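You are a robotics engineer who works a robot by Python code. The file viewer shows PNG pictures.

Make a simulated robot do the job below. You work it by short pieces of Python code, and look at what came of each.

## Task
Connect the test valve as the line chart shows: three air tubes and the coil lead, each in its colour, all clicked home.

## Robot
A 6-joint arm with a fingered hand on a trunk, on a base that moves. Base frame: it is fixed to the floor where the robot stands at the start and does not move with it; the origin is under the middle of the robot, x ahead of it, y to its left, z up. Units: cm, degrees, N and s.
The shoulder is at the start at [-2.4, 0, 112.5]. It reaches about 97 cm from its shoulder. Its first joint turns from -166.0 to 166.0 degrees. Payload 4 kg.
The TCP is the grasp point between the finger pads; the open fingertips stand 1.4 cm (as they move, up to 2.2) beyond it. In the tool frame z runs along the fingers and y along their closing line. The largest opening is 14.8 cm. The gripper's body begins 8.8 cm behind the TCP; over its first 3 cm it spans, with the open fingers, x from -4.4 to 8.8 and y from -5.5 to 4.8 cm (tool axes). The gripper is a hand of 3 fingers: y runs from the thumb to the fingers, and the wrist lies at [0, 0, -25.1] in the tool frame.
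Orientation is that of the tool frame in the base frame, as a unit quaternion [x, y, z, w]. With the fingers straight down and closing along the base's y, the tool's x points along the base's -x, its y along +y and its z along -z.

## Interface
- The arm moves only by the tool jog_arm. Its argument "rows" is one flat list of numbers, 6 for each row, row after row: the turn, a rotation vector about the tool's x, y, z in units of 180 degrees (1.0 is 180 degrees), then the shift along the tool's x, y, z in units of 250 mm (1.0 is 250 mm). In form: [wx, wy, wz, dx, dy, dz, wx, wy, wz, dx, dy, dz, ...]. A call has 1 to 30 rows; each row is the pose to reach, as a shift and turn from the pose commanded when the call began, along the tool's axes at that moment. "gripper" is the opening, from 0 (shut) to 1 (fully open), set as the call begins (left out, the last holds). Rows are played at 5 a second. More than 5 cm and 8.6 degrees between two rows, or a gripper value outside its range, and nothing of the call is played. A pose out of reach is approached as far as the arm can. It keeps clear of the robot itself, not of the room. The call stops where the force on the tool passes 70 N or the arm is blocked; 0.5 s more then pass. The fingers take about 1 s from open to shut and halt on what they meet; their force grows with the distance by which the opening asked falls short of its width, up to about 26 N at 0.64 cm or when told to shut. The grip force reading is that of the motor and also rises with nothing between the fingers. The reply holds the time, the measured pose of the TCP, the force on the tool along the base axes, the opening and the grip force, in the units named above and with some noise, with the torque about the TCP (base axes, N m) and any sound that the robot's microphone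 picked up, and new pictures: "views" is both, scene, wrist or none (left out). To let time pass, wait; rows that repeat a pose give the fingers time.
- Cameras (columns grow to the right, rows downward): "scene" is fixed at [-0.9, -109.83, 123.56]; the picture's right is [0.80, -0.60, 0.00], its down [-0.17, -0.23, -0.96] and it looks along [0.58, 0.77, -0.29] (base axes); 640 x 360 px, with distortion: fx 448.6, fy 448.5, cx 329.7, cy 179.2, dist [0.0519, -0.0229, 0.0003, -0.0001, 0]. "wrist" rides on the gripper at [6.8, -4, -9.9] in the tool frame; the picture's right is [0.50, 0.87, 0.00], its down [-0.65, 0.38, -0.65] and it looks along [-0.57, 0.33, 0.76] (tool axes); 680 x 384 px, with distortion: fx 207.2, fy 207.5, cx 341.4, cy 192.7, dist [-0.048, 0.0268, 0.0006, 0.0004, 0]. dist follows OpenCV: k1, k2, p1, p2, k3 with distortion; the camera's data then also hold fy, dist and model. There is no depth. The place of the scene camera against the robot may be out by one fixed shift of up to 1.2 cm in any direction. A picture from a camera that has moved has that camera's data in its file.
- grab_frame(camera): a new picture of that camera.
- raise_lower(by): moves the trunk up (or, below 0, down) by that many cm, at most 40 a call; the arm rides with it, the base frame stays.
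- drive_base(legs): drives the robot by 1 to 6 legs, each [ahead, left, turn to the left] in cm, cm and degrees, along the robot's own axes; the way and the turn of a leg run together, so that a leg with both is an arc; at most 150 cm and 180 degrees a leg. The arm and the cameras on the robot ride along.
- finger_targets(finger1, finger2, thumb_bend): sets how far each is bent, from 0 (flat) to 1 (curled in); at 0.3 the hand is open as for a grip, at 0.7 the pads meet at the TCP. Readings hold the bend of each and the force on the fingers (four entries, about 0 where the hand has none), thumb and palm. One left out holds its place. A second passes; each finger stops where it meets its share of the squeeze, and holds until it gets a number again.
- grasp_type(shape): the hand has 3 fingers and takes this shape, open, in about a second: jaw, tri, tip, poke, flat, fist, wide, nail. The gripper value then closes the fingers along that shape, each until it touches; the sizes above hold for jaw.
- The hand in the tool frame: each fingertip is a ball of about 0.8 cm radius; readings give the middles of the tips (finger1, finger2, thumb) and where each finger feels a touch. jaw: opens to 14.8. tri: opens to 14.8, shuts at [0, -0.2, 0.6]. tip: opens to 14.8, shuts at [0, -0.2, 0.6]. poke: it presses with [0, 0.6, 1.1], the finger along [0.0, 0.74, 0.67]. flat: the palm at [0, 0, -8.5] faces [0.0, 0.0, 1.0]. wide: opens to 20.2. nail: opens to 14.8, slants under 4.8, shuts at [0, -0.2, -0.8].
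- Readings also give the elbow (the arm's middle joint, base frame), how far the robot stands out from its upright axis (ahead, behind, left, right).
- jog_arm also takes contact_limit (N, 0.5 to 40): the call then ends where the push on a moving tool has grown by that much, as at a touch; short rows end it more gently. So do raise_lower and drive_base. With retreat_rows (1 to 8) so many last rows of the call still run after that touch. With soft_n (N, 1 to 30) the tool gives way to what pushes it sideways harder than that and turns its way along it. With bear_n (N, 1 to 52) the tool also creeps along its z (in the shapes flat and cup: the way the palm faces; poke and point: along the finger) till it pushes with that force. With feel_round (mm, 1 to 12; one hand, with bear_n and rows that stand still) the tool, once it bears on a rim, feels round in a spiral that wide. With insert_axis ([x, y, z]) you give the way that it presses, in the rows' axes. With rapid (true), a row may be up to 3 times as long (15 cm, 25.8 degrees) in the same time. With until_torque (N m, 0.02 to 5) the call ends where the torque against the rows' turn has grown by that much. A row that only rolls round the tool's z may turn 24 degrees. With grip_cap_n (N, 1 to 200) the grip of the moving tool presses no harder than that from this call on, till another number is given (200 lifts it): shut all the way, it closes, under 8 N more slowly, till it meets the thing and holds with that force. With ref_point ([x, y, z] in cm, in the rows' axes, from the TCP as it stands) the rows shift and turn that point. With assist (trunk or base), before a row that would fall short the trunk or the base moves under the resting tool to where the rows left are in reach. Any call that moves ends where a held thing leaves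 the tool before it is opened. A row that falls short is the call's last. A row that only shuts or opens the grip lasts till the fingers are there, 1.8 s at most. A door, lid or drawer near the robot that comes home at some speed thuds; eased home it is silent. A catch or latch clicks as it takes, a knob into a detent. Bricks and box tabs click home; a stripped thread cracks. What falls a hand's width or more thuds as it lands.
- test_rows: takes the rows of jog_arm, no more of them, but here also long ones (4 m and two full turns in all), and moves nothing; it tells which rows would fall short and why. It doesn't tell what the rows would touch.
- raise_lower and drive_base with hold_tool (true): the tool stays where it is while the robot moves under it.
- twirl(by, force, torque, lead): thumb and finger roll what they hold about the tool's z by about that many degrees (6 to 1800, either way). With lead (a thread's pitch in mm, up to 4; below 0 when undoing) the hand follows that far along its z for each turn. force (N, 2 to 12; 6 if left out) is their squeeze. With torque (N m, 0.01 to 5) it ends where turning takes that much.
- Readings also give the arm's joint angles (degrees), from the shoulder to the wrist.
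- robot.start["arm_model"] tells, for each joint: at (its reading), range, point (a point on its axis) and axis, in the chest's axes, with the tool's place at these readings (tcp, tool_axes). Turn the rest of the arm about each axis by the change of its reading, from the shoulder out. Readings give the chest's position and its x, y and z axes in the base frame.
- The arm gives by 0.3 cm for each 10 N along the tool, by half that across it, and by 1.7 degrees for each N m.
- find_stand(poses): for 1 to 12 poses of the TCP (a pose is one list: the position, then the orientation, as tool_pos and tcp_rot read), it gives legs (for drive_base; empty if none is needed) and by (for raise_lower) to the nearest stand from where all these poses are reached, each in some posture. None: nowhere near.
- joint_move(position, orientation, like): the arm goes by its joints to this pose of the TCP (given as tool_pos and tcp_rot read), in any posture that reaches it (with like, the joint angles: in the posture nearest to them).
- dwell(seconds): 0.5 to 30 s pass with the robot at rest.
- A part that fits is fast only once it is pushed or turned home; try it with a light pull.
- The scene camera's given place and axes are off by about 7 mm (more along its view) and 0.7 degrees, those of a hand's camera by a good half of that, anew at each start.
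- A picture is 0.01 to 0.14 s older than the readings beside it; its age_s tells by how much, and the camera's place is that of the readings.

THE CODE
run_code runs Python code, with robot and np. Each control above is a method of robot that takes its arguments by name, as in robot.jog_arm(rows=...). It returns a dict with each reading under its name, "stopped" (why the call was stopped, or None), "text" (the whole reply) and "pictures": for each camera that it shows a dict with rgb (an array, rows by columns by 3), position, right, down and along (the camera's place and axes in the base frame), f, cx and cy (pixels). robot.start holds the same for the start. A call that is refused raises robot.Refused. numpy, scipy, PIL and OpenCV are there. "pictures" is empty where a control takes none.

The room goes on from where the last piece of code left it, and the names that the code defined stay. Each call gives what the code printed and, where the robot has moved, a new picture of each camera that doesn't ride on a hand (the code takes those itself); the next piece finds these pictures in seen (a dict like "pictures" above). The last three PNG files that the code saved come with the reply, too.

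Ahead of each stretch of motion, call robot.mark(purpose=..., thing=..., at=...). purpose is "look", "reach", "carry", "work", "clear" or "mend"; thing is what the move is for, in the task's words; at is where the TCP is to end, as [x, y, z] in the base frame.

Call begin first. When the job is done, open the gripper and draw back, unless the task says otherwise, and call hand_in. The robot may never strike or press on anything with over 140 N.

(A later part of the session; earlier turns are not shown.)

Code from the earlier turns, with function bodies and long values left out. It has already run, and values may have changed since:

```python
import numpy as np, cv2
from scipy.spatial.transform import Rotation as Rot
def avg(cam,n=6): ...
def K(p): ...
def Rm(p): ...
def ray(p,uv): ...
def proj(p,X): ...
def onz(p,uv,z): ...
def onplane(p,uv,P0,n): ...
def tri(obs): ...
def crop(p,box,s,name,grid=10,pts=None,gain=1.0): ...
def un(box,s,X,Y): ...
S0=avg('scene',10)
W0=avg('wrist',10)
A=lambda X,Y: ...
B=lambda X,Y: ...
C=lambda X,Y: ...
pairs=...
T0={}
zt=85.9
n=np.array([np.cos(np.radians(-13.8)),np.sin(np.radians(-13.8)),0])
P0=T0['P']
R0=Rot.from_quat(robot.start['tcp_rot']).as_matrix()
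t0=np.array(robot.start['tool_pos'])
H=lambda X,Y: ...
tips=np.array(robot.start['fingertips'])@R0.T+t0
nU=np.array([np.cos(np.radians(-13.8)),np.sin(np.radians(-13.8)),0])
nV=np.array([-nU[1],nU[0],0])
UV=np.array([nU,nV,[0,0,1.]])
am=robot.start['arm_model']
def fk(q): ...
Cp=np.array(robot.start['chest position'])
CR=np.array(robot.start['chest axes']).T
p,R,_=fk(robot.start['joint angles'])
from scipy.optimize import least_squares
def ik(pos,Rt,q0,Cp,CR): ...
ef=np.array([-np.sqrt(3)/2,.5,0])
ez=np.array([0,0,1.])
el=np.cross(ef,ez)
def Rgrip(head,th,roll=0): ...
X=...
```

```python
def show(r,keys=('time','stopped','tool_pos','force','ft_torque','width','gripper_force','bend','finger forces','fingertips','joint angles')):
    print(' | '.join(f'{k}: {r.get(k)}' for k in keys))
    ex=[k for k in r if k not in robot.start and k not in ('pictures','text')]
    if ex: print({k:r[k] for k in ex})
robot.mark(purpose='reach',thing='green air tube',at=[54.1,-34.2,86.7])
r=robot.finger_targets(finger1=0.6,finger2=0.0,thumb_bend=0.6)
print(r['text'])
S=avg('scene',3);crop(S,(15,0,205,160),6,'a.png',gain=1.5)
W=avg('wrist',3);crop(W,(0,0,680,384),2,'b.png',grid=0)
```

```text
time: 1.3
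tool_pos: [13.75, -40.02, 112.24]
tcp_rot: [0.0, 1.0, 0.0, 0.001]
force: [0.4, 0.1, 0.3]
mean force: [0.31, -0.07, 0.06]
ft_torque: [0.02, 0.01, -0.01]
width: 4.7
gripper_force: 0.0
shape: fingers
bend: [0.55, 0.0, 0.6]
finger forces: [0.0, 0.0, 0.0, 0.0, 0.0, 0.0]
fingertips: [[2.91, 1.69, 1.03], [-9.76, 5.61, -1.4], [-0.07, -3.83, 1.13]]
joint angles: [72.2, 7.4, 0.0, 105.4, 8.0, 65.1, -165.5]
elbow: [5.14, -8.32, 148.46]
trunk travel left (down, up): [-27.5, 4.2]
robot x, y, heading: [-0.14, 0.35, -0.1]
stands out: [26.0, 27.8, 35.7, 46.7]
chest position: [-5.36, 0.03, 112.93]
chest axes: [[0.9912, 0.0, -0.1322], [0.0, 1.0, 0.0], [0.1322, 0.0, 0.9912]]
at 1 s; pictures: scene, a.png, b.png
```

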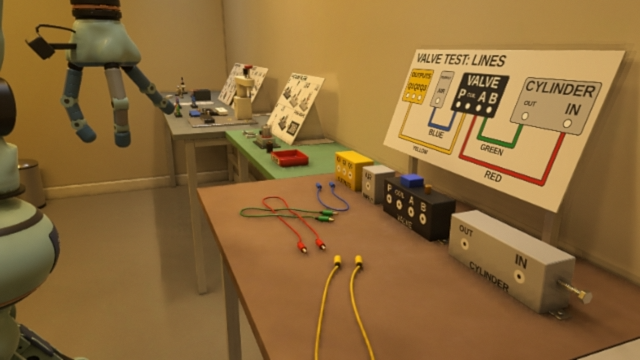

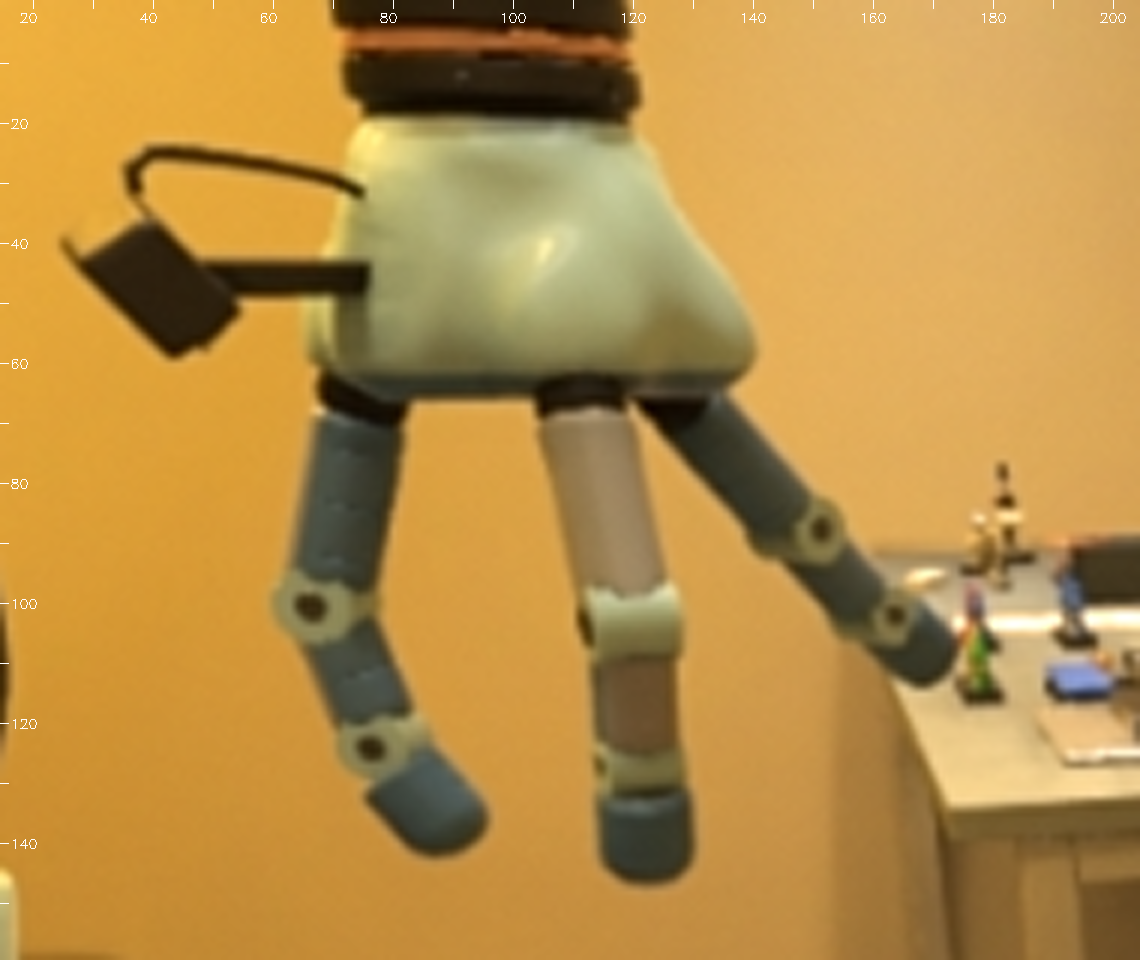

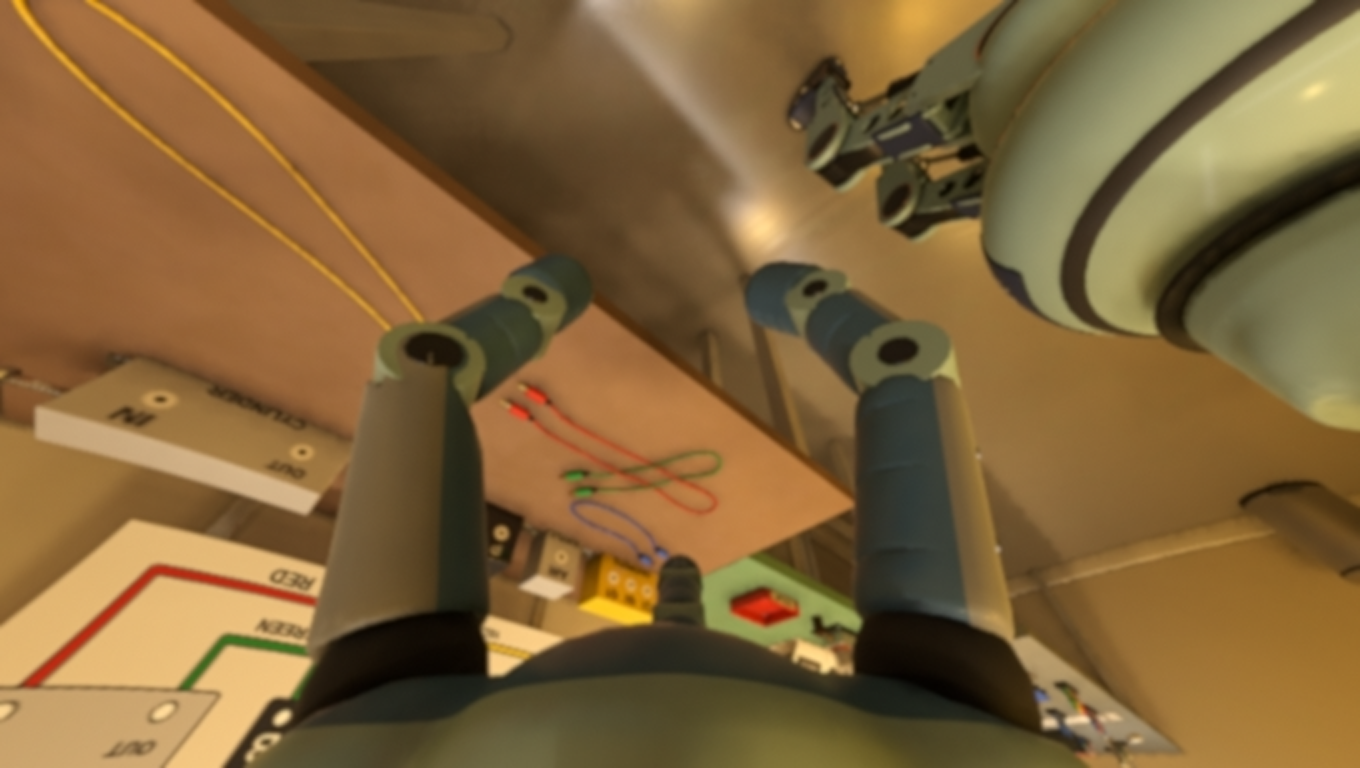

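```python
W1=W
robot.mark(purpose='reach',thing='green air tube',at=[54.1,-34.2,86.7])
r=robot.drive_base(legs=[[4.0,-34.0,-13.8]])
print(r['text'])
W=avg('wrist',6);W2=W;crop(W,(0,0,680,384),2,'b.png',grid=0)
```

```text
time: 5.0
tool_pos: [3.7, -76.19, 112.3]
tcp_rot: [0.118, 0.993, 0.0, 0.0]
force: [0.1, 0.3, -0.3]
ft_torque: [-0.06, 0.01, 0.04]
width: 3.14
gripper_force: 0.1
shape: fingers
bend: [0.6, 0.0, 0.6]
finger forces: [0.0, 0.0, 0.0, 0.0, 0.0, 0.0]
fingertips: [[2.24, 1.31, 0.57], [-9.76, 5.61, -1.4], [-0.02, -2.74, 0.64]]
joint angles: [72.2, 7.4, 0.0, 105.4, 8.0, 65.1, -165.5]
elbow: [2.81, -43.19, 148.58]
trunk travel left (down, up): [-27.5, 4.2]
robot x, y, heading: [-0.03, -34.17, -13.6]
stands out: [26.0, 27.8, 35.8, 46.8]
chest position: [-5.54, -32.81, 112.83]
chest axes: [[0.9633, -0.2338, -0.1321], [0.2359, 0.9718, -0.0003], [0.1285, -0.0309, 0.9912]]
at 5 s; pictures: scene, b.png
```

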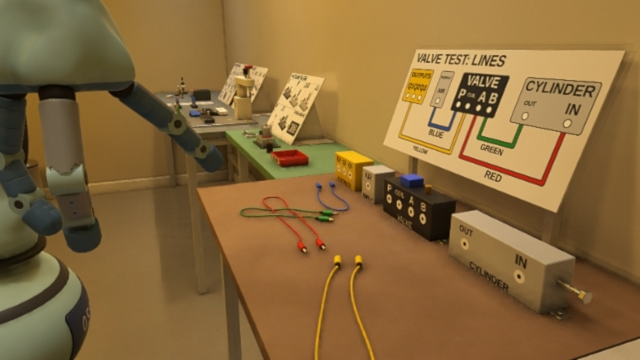

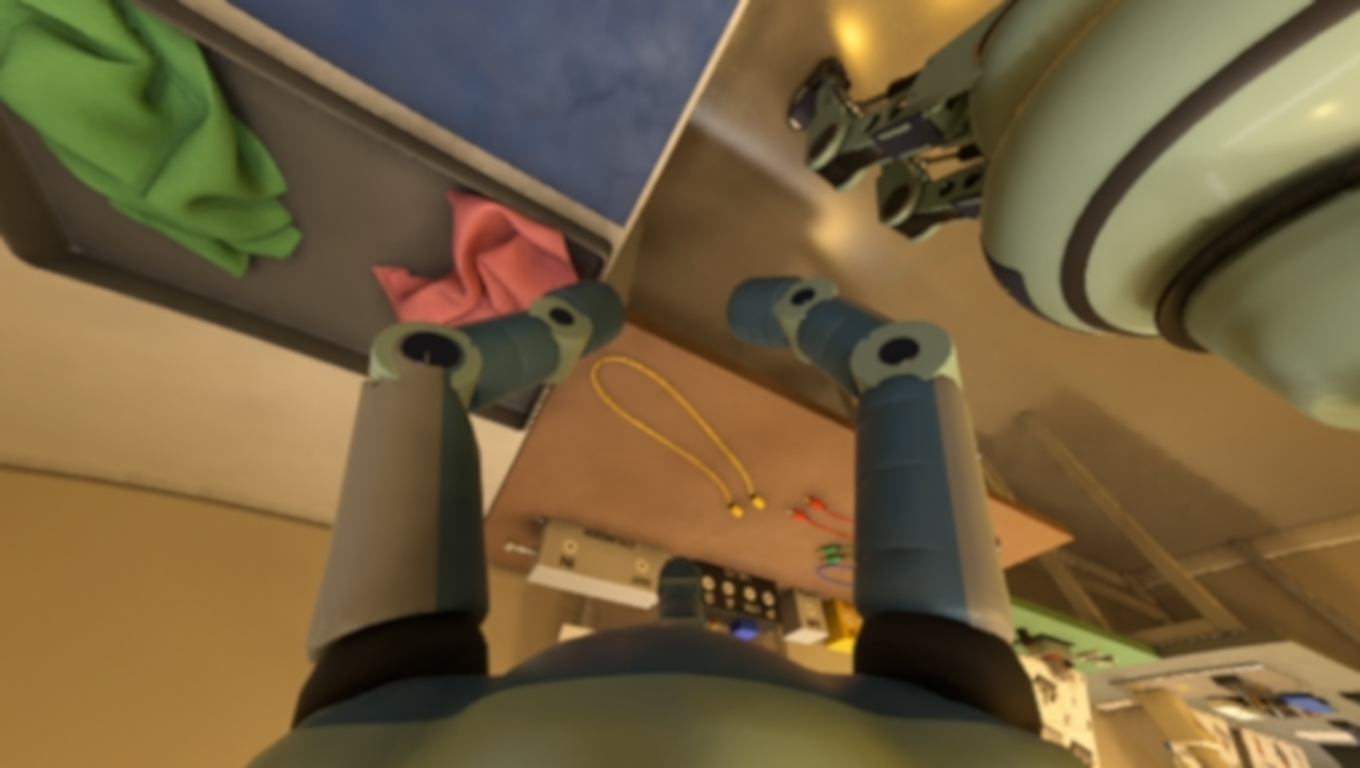

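```python
S=avg('scene',4);crop(S,(0,60,240,280),5,'a.png',gain=1.6)
crop(W2,(170,120,500,230),5,'b.png',gain=1.5)
st=r
Rt=Rot.from_quat(r['tcp_rot']).as_matrix();tt=np.array(r['tool_pos'])
def totool(p,Rt,tt):
    q=dict(p);q['position']=Rt.T@(p['position']-tt)
    for k in ['right','down','along']: q[k]=Rt.T@p[k]
    return q
Wt=totool(W2,Rt,tt);print({k:Wt[k] for k in ['position','right','down','along']})
e=np.array([np.cos(np.radians(30)),np.sin(np.radians(30)),0]);nn=np.cross(e,[0,0,1])
for k,uv in {'pip':(899/2-.5,351/2-.5),'dip':(803/2-.5,297/2-.5)}.items():
    for off in (0.7,0.85,1.0):
        X=onplane(Wt,uv,nn*off,nn);print(k,off,round(X@e,2),round(X[2],2))
print(proj(Wt,r['fingertips']))
```

```text
{'position': array([  6.88,  -3.84, -10.08]), 'right': array([0.5 , 0.87, 0.  ]), 'down': array([-0.66,  0.38, -0.65]), 'along': array([-0.57,  0.33,  0.76])}
pip 0.7 5.28 -3.7
pip 0.85 5.25 -3.85
pip 1.0 5.21 -4.01
dip 0.7 4.07 -0.51
dip 0.85 4.07 -0.74
dip 1.0 4.07 -0.98
[[377.62 159.44]
 [340.56 287.44]
 [300.21 157.99]]
at 5 s; pictures: a.png, b.png
```

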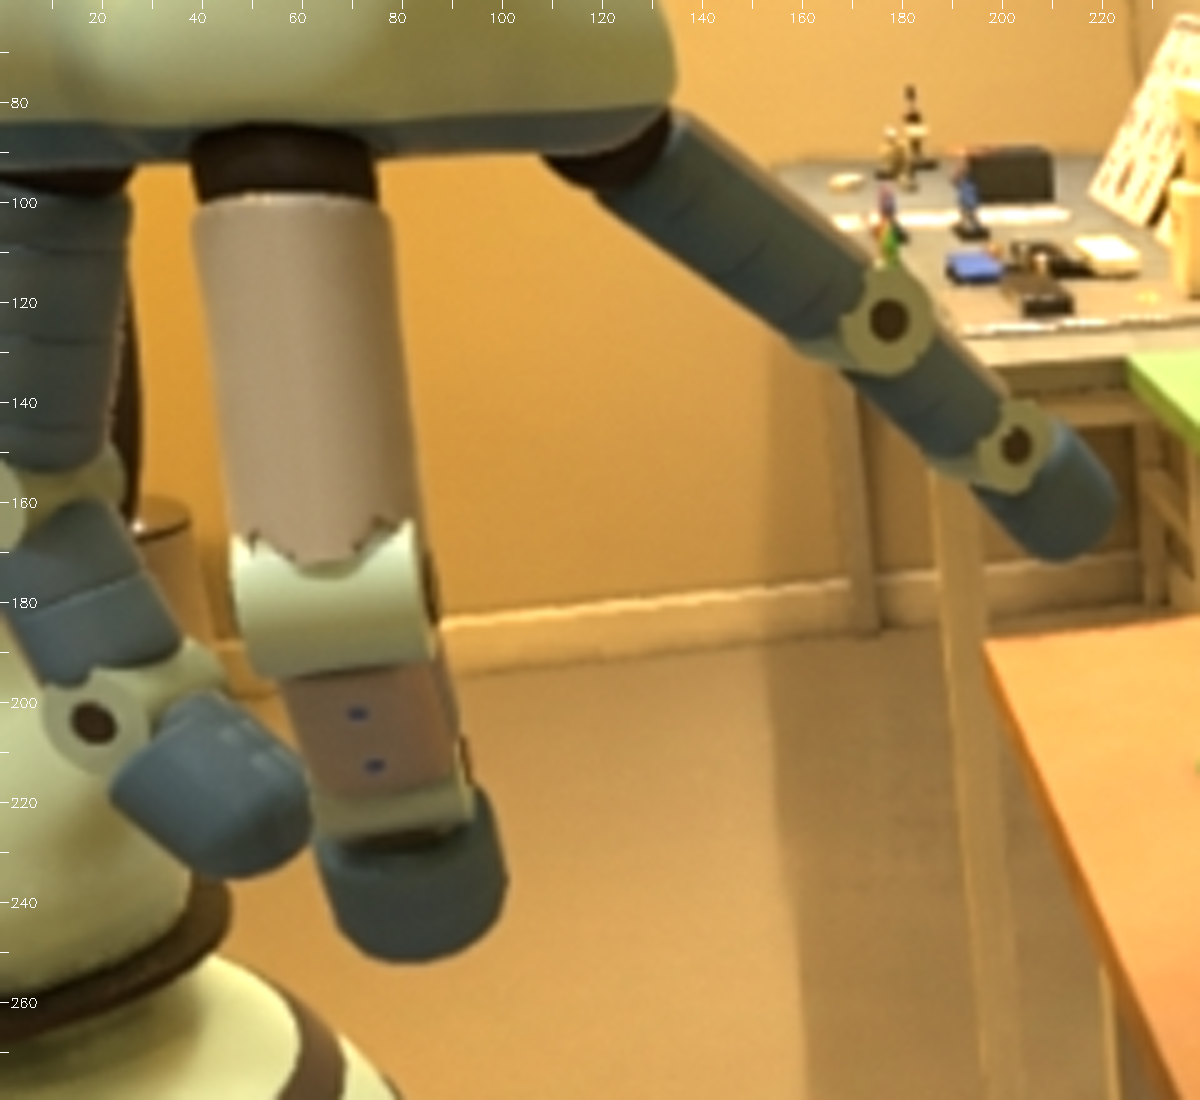

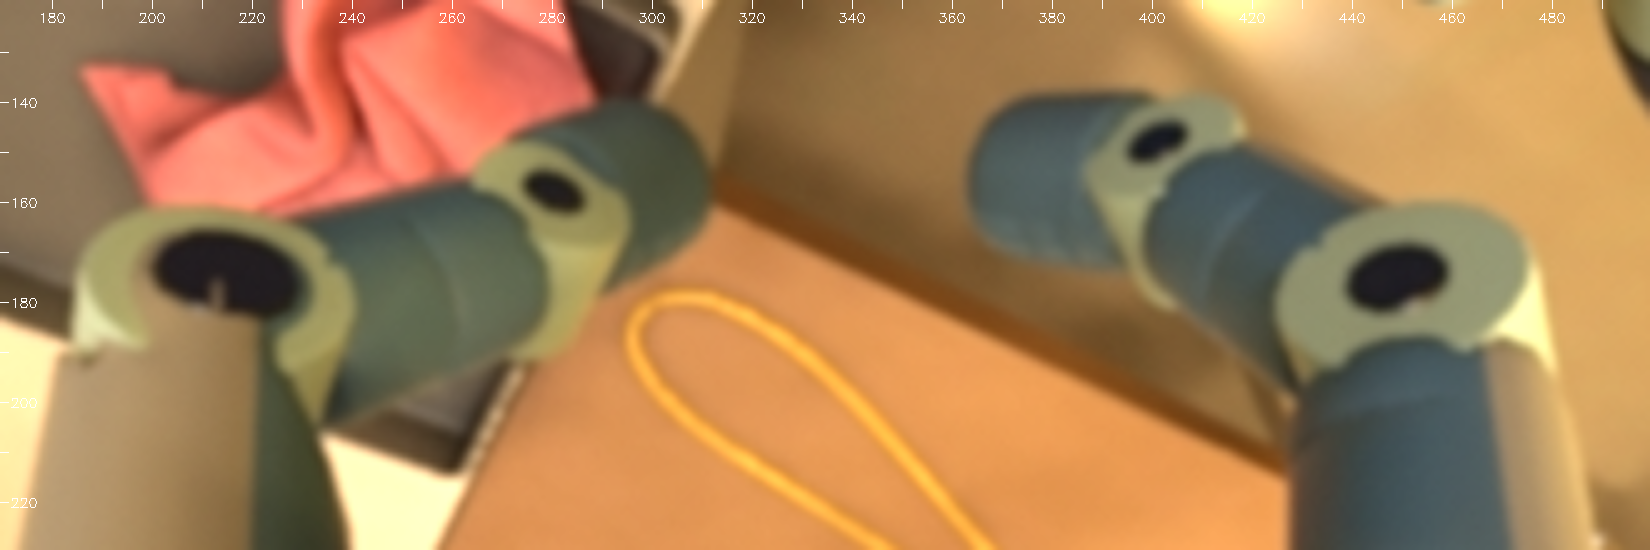

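```python
from scipy.interpolate import CubicSpline,PchipInterpolator
PIN=-0.87*ef+0.6*ez
TH=27.;HP=-13.8
def pose_of(r): return np.array(r['tool_pos']),Rot.from_quat(r['tcp_rot']).as_matrix()
def par_of(t,R):
    # pinch point, heading, tilt, roll
    l=R@el; head=np.degrees(np.arctan2(-l[0],l[1])); roll=np.degrees(np.arcsin(l[2]))
    M=Rot.from_euler('ZX',[head,roll],degrees=True).as_matrix().T@R
    z=M@ez; th=np.degrees(np.arctan2(z[0],-z[2]))
    return np.r_[t+R@PIN,head,th,roll]
def tcp_of(g):
    R=Rgrip(g[3],g[4],g[5]); return np.array(g[:3])-R@PIN,R
def hd(h): return np.array([np.cos(np.radians(h)),np.sin(np.radians(h)),0])
def G(p,h,th=None,roll=0): return np.r_[p,h,TH if th is None else th,roll]
def path(wps,v=22.,w=36.,nmin=3):
    P=np.array([CMD]+list(wps),float)
    d=np.maximum(np.linalg.norm(np.diff(P[:,:3],axis=0),axis=1)/v,np.linalg.norm(np.diff(P[:,3:],axis=0),axis=1)/w)+1e-4
    s=np.r_[0,np.cumsum(d)];f=PchipInterpolator(s,P)
    ss=np.linspace(0,s[-1],400);Q=f(ss)
    dd=np.maximum(np.linalg.norm(np.diff(Q[:,:3],axis=0),axis=1)/v,np.linalg.norm(np.diff(Q[:,3:],axis=0),axis=1)/w)+1e-9
    L=np.r_[0,np.cumsum(dd)]
    ramp=min(0.7,max(L[-1],0.3));n=max(nmin,int(np.ceil((L[-1]+ramp)*5)))
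    t=np.linspace(0,n/5,n*20+1);T=n/5;ramp=min(ramp,T/2)
    vel=np.minimum(1,np.minimum(t,T-t)/ramp);vel=0.5-0.5*np.cos(np.pi*vel)
    c=np.r_[0,np.cumsum((vel[1:]+vel[:-1])/2)];c=c/c[-1]*L[-1]
    return [f(np.interp(x,L,ss)) for x in c[20::20]]
def rows_of(gs):
    t0,R0=tcp_of(CMD);out=[]
    for g in gs:
        t,R=tcp_of(g);out+=list(Rot.from_matrix(R0.T@R).as_rotvec()/np.pi)+list(R0.T@(t-t0)/25.)
    return [float(x) for x in out]
def sim(gs,every=2):
    q=np.array(st['joint angles']);cp=np.array(st['chest position']);cr=np.array(st['chest axes']).T
    for i,g in enumerate(gs):
        t,R=tcp_of(g);q,e=ik(t,R,q,cp,cr)
        if i%every==0 or i==len(gs)-1: print(i,g.round(1),q.round(0),round(e,2))
def play(gs,**kw):
    global CMD,st
    r=robot.jog_arm(rows=rows_of(gs),**kw);st=r
    m=par_of(*pose_of(r))
    CMD=np.array(gs[-1]) if r['stopped'] is None else m
    print('cmd',np.array(gs[-1]),'meas',m);show(r,('time','stopped','force','ft_torque','finger forces','fingertips','joint angles'))
    return r
def go(wps,v=22.,w=36.,hold=0,**kw):
    gs=path(wps,v,w);return play(gs+[gs[-1]]*hold,**kw)
def mark(purpose,thing,g): robot.mark(purpose=purpose,thing=thing,at=[round(float(x),1) for x in tcp_of(g)[0]])
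CMD=par_of(*pose_of(st));print(CMD)
g1=np.array([54.4,-34.0,86.7])
hov=G(g1-2*hd(-45)+[0,0,9],-45)
gs=path([G([30,-52,108],-12,17),hov]);print(len(gs));sim(gs)
print(robot.test_rows(rows=rows_of(gs))['text'])
```

```text
[  2.87 -76.44 111.7   16.45   0.     0.  ]
20
0 [  3.1 -76.3 111.7  16.3   0.1   0. ] [  72.    7.    0.  105.    8.   65. -165.] 0.0
2 [  6.8 -72.8 111.6  13.    2.8   0. ] [  68.    3.    0.  110.   11.   64. -159.] 0.0
4 [ 12.9 -67.2 111.1   7.1   7.    0. ] [  59.   -3.    0.  118.   15.   61. -147.] 0.0
6 [ 19.1 -61.6 110.2   0.6  10.9   0. ] [  48.   -9.    0.  124.   19.   56. -132.] 0.0
8 [ 25.4 -56.1 109.   -6.5  14.5   0. ] [  34.  -11.    0.  129.   19.   47. -112.] 0.0
10 [ 31.6 -50.6 107.6 -14.   17.8   0. ] [ 17. -11.   0. 130.  12.  37. -85.] 0.0
12 [ 37.7 -45.3 105.3 -22.   20.8   0. ] [  1.  -5.   0. 129.  -5.  28. -49.] 0.0
14 [ 43.7 -40.3 102.1 -30.5  23.4   0. ] [-11.   5.   0. 124. -29.  26.  -8.] 0.0
16 [ 49.4 -35.5  98.3 -39.3  25.7   0. ] [-20.  17.   0. 115. -44.  30.  22.] 0.0
18 [ 52.8 -32.7  95.8 -44.7  26.9   0. ] [-24.  24.   0. 107. -48.  35.  33.] 0.0
19 [ 53.  -32.6  95.7 -45.   27.    0. ] [-24.  25.   0. 107. -48.  35.  33.] 0.0
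every row is in reach
fingertips at the last pose, as now bent (base frame): [[54.4, -30.8, 95.5], [60.1, -39.7, 103.0], [51.2, -34.0, 95.5]]
at 5 s; pictures: scene
```

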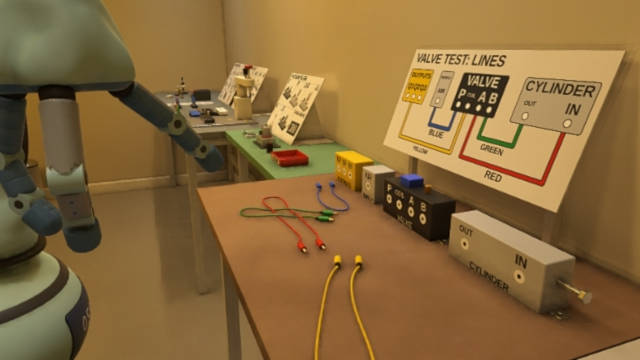

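```python
mark('reach','green air tube',hov)
r=play(gs)
def wview(name='b.png',n=5,box=(120,40,560,330),s=3.5,gain=1.2,pts=None):
    W=avg('wrist',n);W['pose']=pose_of(st);W['tips']=np.array(st['fingertips'])
    V=flip(W);crop(V,box,s,name,gain=gain,pts=None if pts is None else proj(V,pts));return V
def flip(W):
    V=dict(W);V['rgb']=W['rgb'][::-1,::-1].copy();V['right']=-W['right'];V['down']=-W['down']
    V['cx']=679-W['cx'];V['cy']=383-W['cy'];d=np.array(W['dist']).copy();d[2:4]*=-1;V['dist']=d;return V
V1=wview(box=(0,0,680,384),s=2.5)
crop(V1,(260,130,420,290),7,'c.png',gain=1.2)
```

```text
cmd [ 52.99 -32.59  95.7  -45.    27.     0.  ] meas [ 53.19 -32.7   95.77 -45.01  26.96  -0.18]
time: 9.2 | stopped: None | force: [-0.5, 0.8, 0.3] | ft_torque: [0.0, 0.02, -0.02] | finger forces: [0.1, 0.0, 0.1, 0.0, 0.0, 0.0] | fingertips: [[2.26, 1.37, 0.54], [-9.76, 5.61, -1.4], [-0.02, -2.74, 0.64]] | joint angles: [-24.5, 25.1, 0.0, 106.3, -47.7, 35.2, 33.4]
{"joints allow a turn about the tool's z of": [140.0, -200.0]}
at 9 s; pictures: scene, b.png, c.png
```

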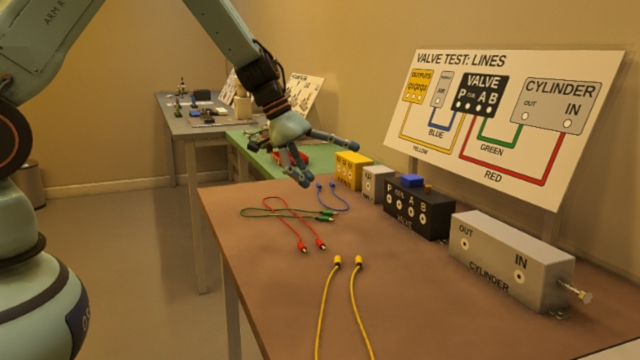

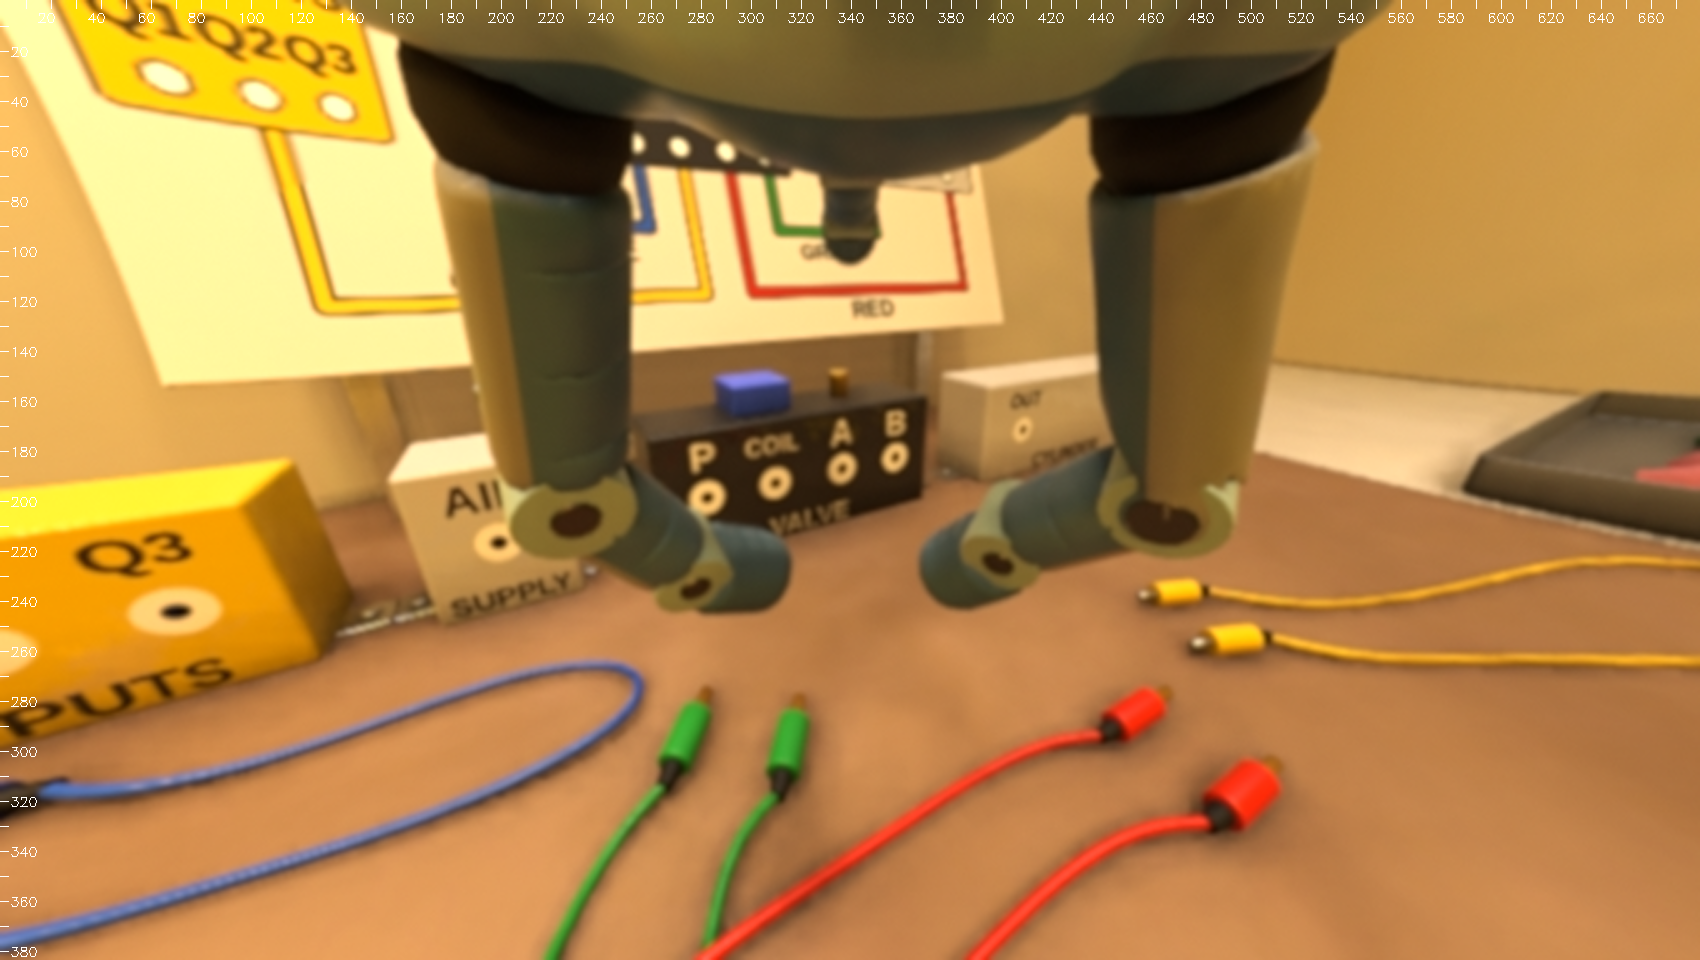

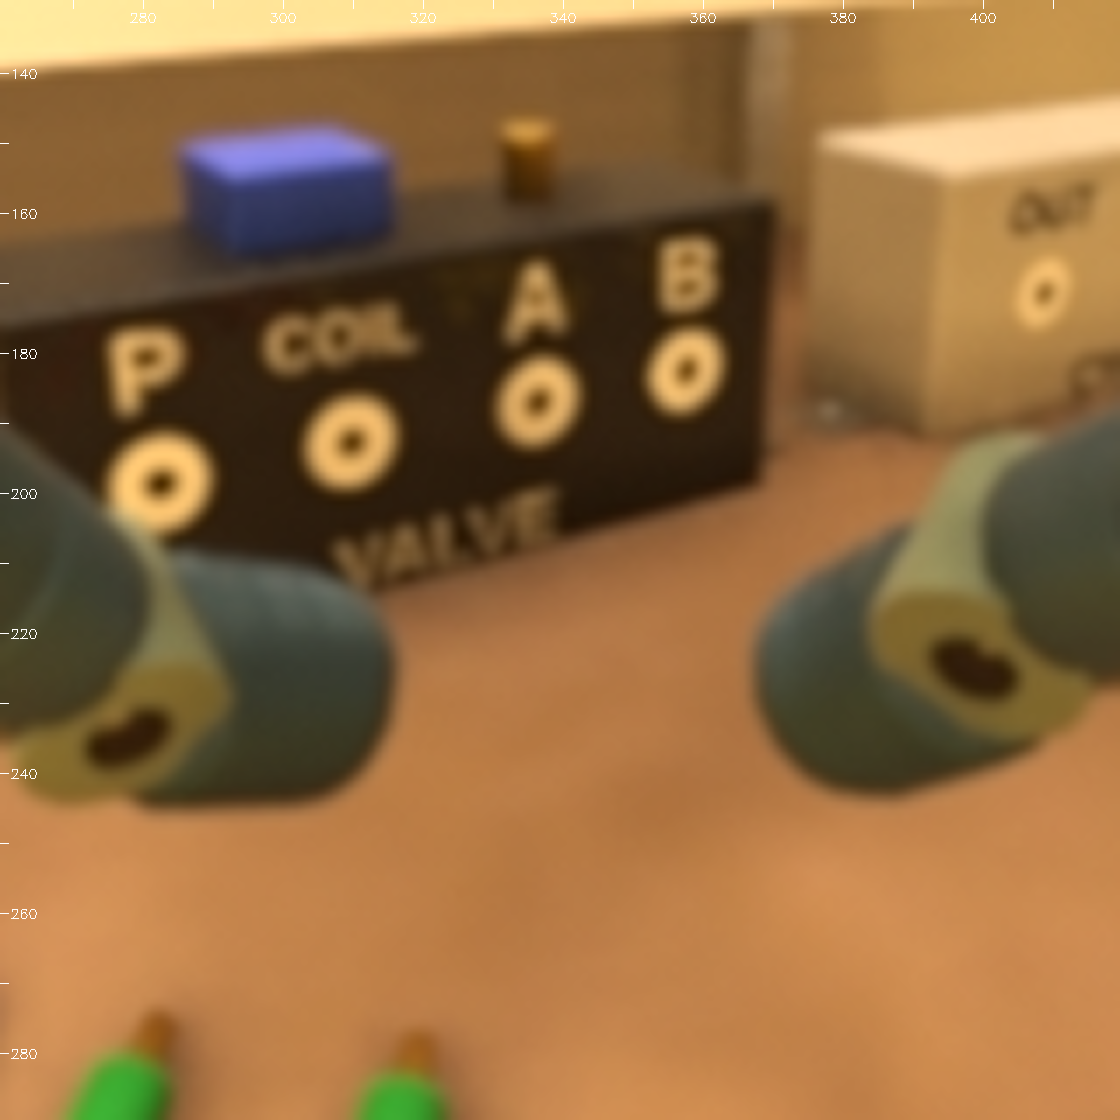

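```python
for i in range(4):
    p=robot.grab_frame(camera='wrist')['pictures']['wrist'];print(p['position'],np.round(p['along'],4).tolist())
def ringc(p,uv,rad):
    # centre of a port: best point symmetry of the ring and its dark hole
    g=np.array(p['rgb'],np.float32).mean(2)
    yy,xx=np.mgrid[-rad:rad:21j,-rad:rad:21j];m=xx**2+yy**2<=rad**2;xx=xx[m].astype(np.float32);yy=yy[m].astype(np.float32)
    from scipy.ndimage import map_coordinates as mc
    f=lambda c: mc(g,[c[1]+yy,c[0]+xx],order=3,prefilter=False)-mc(g,[c[1]-yy,c[0]-xx],order=3,prefilter=False)
    return least_squares(f,np.array(uv,float),diff_step=1e-4,loss='soft_l1',f_scale=5).x
def colmask(p,col):
    a=np.array(p['rgb'],float)+1;R,Gc,Bc=a[...,0],a[...,1],a[...,2]
    if col=='green': return (Gc-R)/(Gc+R)
    if col=='red': return (R-Gc)/(R+Gc)
    if col=='blue': return (Bc-R)/(Bc+R)
    if col=='yellow': return (Gc-Bc)/255.
F=lambda X,Y,s=2.5:np.array([X/s-.5,Y/s-.5])
OBS=[]
def addport(p,kind,name,uv,rad):
    c=ringc(p,uv,rad);OBS.append((p,kind,name,c));return c
for k,uv,rad in [('Q1',A(760,198),3),('Q2',A(799,221),3),('Q3',A(840,245),3),('AIR',A(966,320),3.5),('P',A(1114,410),4),('COIL',A(1183,453),4),('A',A(1266,502),4),('B',A(1349,552),4),('OUT',C(313,447),5),('IN',C(694,677),6)]:
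    print(k,addport(S0,'s',k,uv,rad)-uv)
W0f,W1f,W2f=flip(W0),flip(W1),flip(W2)
fl=lambda uv:np.array([679,383])-np.array(uv)
for p,lst in [(W0f,[('P',fl(B(425,675)),4),('COIL',fl(B(329,637)),4),('AIR',fl(B(635,759)),3.5),('Q3',fl(B(818,832)),3),('Q2',fl(B(878,855)),3),('IN',fl(F(160,399,2)),5)]),
  (W1f,[('OUT',fl(F(302,452,2)),4)]),
  (W2f,[('IN',fl(F(569,547,2)),3.5),('OUT',fl(F(642,565,2)),3.5),('A',fl(F(728,589,2)),3),('COIL',fl(F(749,594,2)),3),('P',fl(F(767,599,2)),3)]),
  (V1,[('Q3',F(176,611),9),('AIR',F(499,542),4),('P',F(707,497),6),('COIL',F(775,482),6),('A',F(842,468),6),('B',F(895,457),5),('OUT',F(1022,429),4)])]:
    for k,uv,rad in lst: print(k,addport(p,'w',k,uv,rad)-uv)
crop(V1,(240,260,540,350),5.5,'a.png',gain=1.2)
```

```text
[ 45.4  -24.79 101.98] [0.6544, -0.6561, -0.3756]
[ 45.4  -24.79 101.98] [0.6544, -0.6561, -0.3756]
[ 45.4  -24.79 101.98] [0.6544, -0.6561, -0.3756]
[ 45.4  -24.79 101.98] [0.6544, -0.6561, -0.3756]
Q1 [ 0.22 -0.05]
Q2 [ 0.41 -0.18]
Q3 [0.16 0.11]
AIR [0.1  0.17]
P [0.09 0.08]
COIL [ 0.15 -0.09]
A [0.19 0.03]
B [ 0.1  -0.14]
OUT [-0.03  0.12]
IN [-0.09 -0.13]
P [-0.03 -0.19]
COIL [-0.12 -0.03]
AIR [ 0.07 -0.57]
Q3 [ 0.06 -0.37]
Q2 [ 0.26 -0.75]
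IN [-0.31 -0.23]
OUT [-0.22 -0.1 ]
IN [-0.73  0.13]
OUT [ 0.04 -0.88]
A [-0.27  0.23]
COIL [-0.48 -0.05]
P [-0.77 -0.1 ]
Q3 [0.12 0.33]
AIR [0.02 0.31]
P [0.16 0.31]
COIL [0.18 0.39]
A [0.15 0.13]
B [-0.02  0.08]
OUT [0.37 0.31]
at 9 s; pictures: a.png
```

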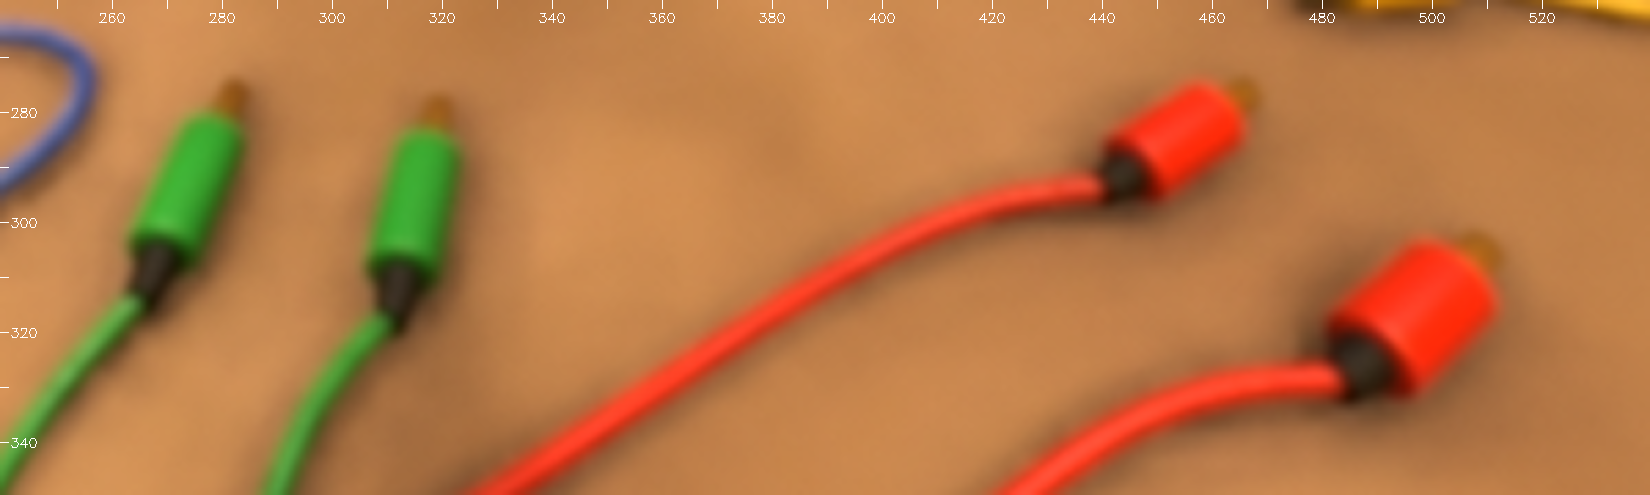

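```python
D=lambda X,Y:un((240,260),5.5,X,Y)
POBS=[]
for k in ['y1','y2','r1','r2','g1','g2']:
    POBS+=[(S0,'s',k,pairs[k][0]),(W0f,'w',k,fl(pairs[k][1]))]
POBS+=[(V1,'w','g1',D(414,205)),(V1,'w','g2',D(188,190)),(V1,'w','r2',D(1175,140)),(V1,'w','r1',D(1412,318)),(V1,'w','y1',F(1236,638)),(V1,'w','y2',F(1178,591))]
PN=['Q1','Q2','Q3','AIR','P','COIL','A','B','OUT','IN'];GN=['y1','y2','r1','r2','g1','g2']
def corr(p,x):
    # x: shift (cm) and turn (deg) in the camera's own axes
    R=Rm(p);q=dict(p);q['position']=p['position']+R@x[:3];R2=R@Rot.from_rotvec(np.radians(x[3:6])).as_matrix()
    q['right'],q['down'],q['along']=R2.T;return q
TIPOBS=[(V1,0,un((260,130),7,278,680)),(V1,2,un((260,130),7,885,672)),(V1,1,F(848,240))]
def bundle(verbose=True):
    global XS,XW,PORT,PLUG,ZPL,HP,nU,nV,UV
    def unpack(x):
        return x[:6],x[6:12],{k:x[12+3*i:15+3*i] for i,k in enumerate(PN)},{k:np.r_[x[42+2*i:44+2*i],x[54]] for i,k in enumerate(GN)},x[55],x[56],x[57]
    def res(x):
        xs,xw,Pp,Pg,h,u0,zp=unpack(x);out=[];cache={}
        def cam(p,kind):
            if id(p) not in cache: cache[id(p)]=corr(p,xs if kind=='s' else xw)
            return cache[id(p)]
        for p,kind,k,uv in OBS:
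            sig=0.15 if kind=='s' else np.hypot(0.3,207*0.02/np.linalg.norm(Pp[k]-p['position']))
            out+=list((proj(cam(p,kind),Pp[k])-uv)/sig)
        for p,kind,k,uv in POBS: out+=list((proj(cam(p,kind),Pg[k])-uv)/0.6)
        for p,i,uv in TIPOBS:
            t,R=p['pose'];out+=list((proj(cam(p,'w'),t+R@p['tips'][i])-uv)/1.5)
        for k in PN: out+=[(Pp[k][2]-zp)/0.01,(Pp[k]@hd(h)-u0)/0.03]
        out+=list(xs[:3]/0.8)+list(xs[3:]/0.6)+list(xw[:3]/0.3)+list(xw[3:]/0.35)
        return np.array(out)
    x0=np.r_[np.zeros(12),np.concatenate([onplane(S0,[o for o in OBS if o[2]==k][0][3],T0['P'],nU) for k in PN]),np.concatenate([T0[k][:2] for k in GN]),86.6,-13.8,76.8,89.6]
    s=least_squares(res,x0,loss='soft_l1',f_scale=2.)
    XS,XW,PORT,PLUG,HP,u0,zp=unpack(s.x);ZPL=s.x[54]
    sd=np.sqrt(np.diag(np.linalg.inv(s.jac.T@s.jac)))
    nU=hd(HP);nV=hd(HP+90);UV=np.array([nU,nV,[0,0,1.]])
    print('scene',XS,sd[:6]);print('wrist',XW,sd[6:12]);print('zplug,head,u0,zport',s.x[54:],sd[54:],'rms',np.sqrt(np.mean(s.fun**2)))
    if verbose:
        for k in PN: print(k,PORT[k],UV@PORT[k])
        for k in GN: print(k,PLUG[k],UV@PLUG[k])
    return s
s=bundle();print(s.fun[:2*(len(OBS)+len(POBS)+len(TIPOBS))].round(1))
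```

```text
scene [ 1.08 -0.14 -0.91 -0.    0.12 -0.02] [0.29 0.29 0.26 0.13 0.18 0.22]
wrist [-0.13 -0.19 -0.19 -0.22 -0.09  0.25] [0.1  0.07 0.1  0.05 0.13 0.07]
zplug,head,u0,zport [ 85.85 -14.44  79.07  89.11] [0.11 0.16 0.18 0.1 ] rms 0.6975473734958606
Q1 [79.09 -9.92 89.11] [79.07 10.12 89.11]
Q2 [ 78.1  -13.84  89.11] [79.08  6.07 89.11]
Q3 [ 77.09 -17.64  89.11] [79.06  2.15 89.11]
AIR [ 74.36 -28.28  89.11] [79.07 -8.84 89.11]
P [ 71.62 -38.92  89.11] [ 79.06 -19.83  89.11]
COIL [ 70.49 -43.29  89.11] [ 79.06 -24.34  89.11]
A [ 69.24 -48.14  89.11] [ 79.06 -29.35  89.11]
B [ 68.13 -52.49  89.11] [ 79.07 -33.84  89.11]
OUT [ 64.76 -65.53  89.11] [ 79.06 -47.31  89.11]
IN [ 61.54 -78.1   89.11] [ 79.07 -60.28  89.11]
y1 [ 46.03 -51.6   85.85] [ 57.45 -38.49  85.85]
y2 [ 49.14 -53.97  85.85] [ 61.05 -40.01  85.85]
r1 [ 44.25 -42.41  85.85] [ 53.43 -30.03  85.85]
r2 [ 47.99 -43.48  85.85] [ 57.32 -30.14  85.85]
g1 [ 56.7  -32.94  85.85] [ 63.13 -17.76  85.85]
g2 [ 59.69 -30.38  85.85] [ 65.38 -14.53  85.85]
[ 0.1 -0.1 -0.5  1.3 -0.1 -0.2 -0.1 -0.2  0.3 -0.2  0.2 -0.4  0.3 -0.  -0.1  0.2  0.1 -0.  -0.1  0.   0.1 -0.3  0.3 -0.4 -0.3  0.3 -0.2 -0.3 -0.4  0.5  0.5
  0.2  0.9 -0.2 -0.8 -0.  -1.2  1.  -0.2 -0.5 -0.4 -0.5 -0.5 -0.1 -0.1 -0.8  0.1 -0.4  0.   0.2  0.3  0.4 -0.   0.8  0.1  0.5 -0.7  0.8 -0.6  1.4  1.   0.2
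 -0.7  1.5  0.8  0.4  0.8 -0.6  0.  -1.1  0.  -0.7  0.3 -0.6  0.6 -1.2 -0.7 -1.1 -0.3 -1.3 -0.9 -0.5  0.5  0.1  0.3 -0.3  0.3  0.   0.4  0.1 -0.8  0.9 -1.
  0.8  2.5 -2.2 -3.7 -0.2  0.9  0.6]
at 9 s; pictures: none, as the robot has not moved
```

```python
def feat(p,col):
    a=np.array(p['rgb'],np.float32);R,Gc,Bc=a[...,0],a[...,1],a[...,2];S=a.sum(2)+30
    if col=='green': return (Gc-R)/S
    if col=='red': return (R-Gc)/S
    if col=='blue': return (Bc-R)/S
    if col=='yellow': return (Gc-Bc)/S
def cyl(c,h,pitch,L,Rr,n=40):
    a=np.cos(np.radians(pitch))*hd(h)+np.array([0,0,np.sin(np.radians(pitch))]);l=hd(h+90);w=np.cross(a,l)
    ph=np.linspace(0,2*np.pi,n,endpoint=False);ring=Rr*(np.outer(np.cos(ph),l)+np.outer(np.sin(ph),w))
    return np.vstack([c+a*L/2+ring,c-a*L/2+ring]),a
def blob(p,col,c,h,L=2.6,Rr=0.65,pitch=0,grow=1.45):
    P,a=cyl(c,h,pitch,L*1.25,Rr*grow);uv=proj(p,P);x0,y0=np.maximum(np.floor(uv.min(0)-4),0).astype(int);x1,y1=np.ceil(uv.max(0)+5).astype(int)
    f=cv2.resize(feat(p,col)[y0:y1,x0:x1],None,fx=8,fy=8,interpolation=cv2.INTER_CUBIC)
    m=np.zeros(f.shape,np.uint8);cv2.fillConvexPoly(m,cv2.convexHull(((uv-[x0,y0]+.5)*8).astype(np.int32)),1)
    hi=np.percentile(f[m>0],85);lo=np.median(f[m==0]);b=((f>(hi+lo)/2)&(m>0)).astype(np.uint8)
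    b=cv2.morphologyEx(b,cv2.MORPH_OPEN,np.ones((9,9),np.uint8))
    n,lab,stt,_=cv2.connectedComponentsWithStats(b);k=1+np.argmax(stt[1:,4]);ys,xs=np.nonzero(lab==k)
    return (cv2.convexHull(np.c_[xs,ys].astype(np.int32)).reshape(-1,2)+.5)/8-.5+[x0,y0]
DIRS=np.c_[np.cos(np.linspace(0,2*np.pi,72,endpoint=False)),np.sin(np.linspace(0,2*np.pi,72,endpoint=False))]
PL,PR=2.6,0.65
def fitplug(views,col,c0,h0,free='xyh',pitch=0,name='a.png',sc=8):
    cams=[corr(v,XW) for v in views];x=dict(x=c0[0],y=c0[1],z=c0[2],h=h0,p=pitch,L=PL,R=PR)
    for it in range(3):
        c=np.array([x['x'],x['y'],x['z']]);bl=[blob(q,col,c,x['h'],x['L'],x['R'],x['p']) for q in cams];ms=[]
        for q in cams:
            P,a=cyl(c,x['h'],x['p'],x['L'],x['R']);d=proj(q,c-a*.1)-proj(q,c);d/=np.linalg.norm(d);ms.append(DIRS@d<np.cos(np.radians(35)))
        def res(v):
            y=dict(x);y.update(zip(free,v));P,a=cyl(np.array([y['x'],y['y'],y['z']]),y['h'],y['p'],y['L'],y['R'])
            return np.concatenate([((proj(q,P)@DIRS.T).max(0)-(b@DIRS.T).max(0))[m] for q,b,m in zip(cams,bl,ms)])
        s=least_squares(res,[x[k] for k in free],loss='soft_l1',f_scale=.4);x.update(zip(free,s.x))
    c=np.array([x['x'],x['y'],x['z']]);P,a=cyl(c,x['h'],x['p'],x['L'],x['R'],16);uv=proj(cams[-1],P)
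    if name:
        m=uv.mean(0).astype(int);crop(views[-1],(max(m[0]-70,0),max(m[1]-50,0),min(m[0]+70,680),min(m[1]+45,384)),sc,name,pts=uv,gain=1.2)
    print(col,{k:round(float(v),2) for k,v in x.items()},'rms',round(float(np.sqrt(np.mean(s.fun**2))),2))
    return c,x['h'],x
for k,col,h in [('g2','green',-45),('r1','red',-106),('r2','red',-106),('y1','yellow',53),('g1','green',-45)]:
    o=fitplug([V1],col,PLUG[k],h,'xyhLR',name='a.png' if k=='g1' else 'b.png')
```

```text
green {'x': 59.68, 'y': -30.4, 'z': 85.85, 'h': -50.25, 'p': 0.0, 'L': 2.15, 'R': 0.54} rms 0.15
red {'x': 44.27, 'y': -42.44, 'z': 85.85, 'h': -105.55, 'p': 0.0, 'L': 2.25, 'R': 0.6} rms 0.16
red {'x': 47.98, 'y': -43.48, 'z': 85.85, 'h': -105.04, 'p': 0.0, 'L': 2.25, 'R': 0.58} rms 0.19
yellow {'x': 46.02, 'y': -51.61, 'z': 85.85, 'h': 52.69, 'p': 0.0, 'L': 2.25, 'R': 0.59} rms 0.37
green {'x': 56.68, 'y': -32.95, 'z': 85.85, 'h': -49.97, 'p': 0.0, 'L': 2.13, 'R': 0.54} rms 0.11
at 9 s; pictures: b.png, a.png
```

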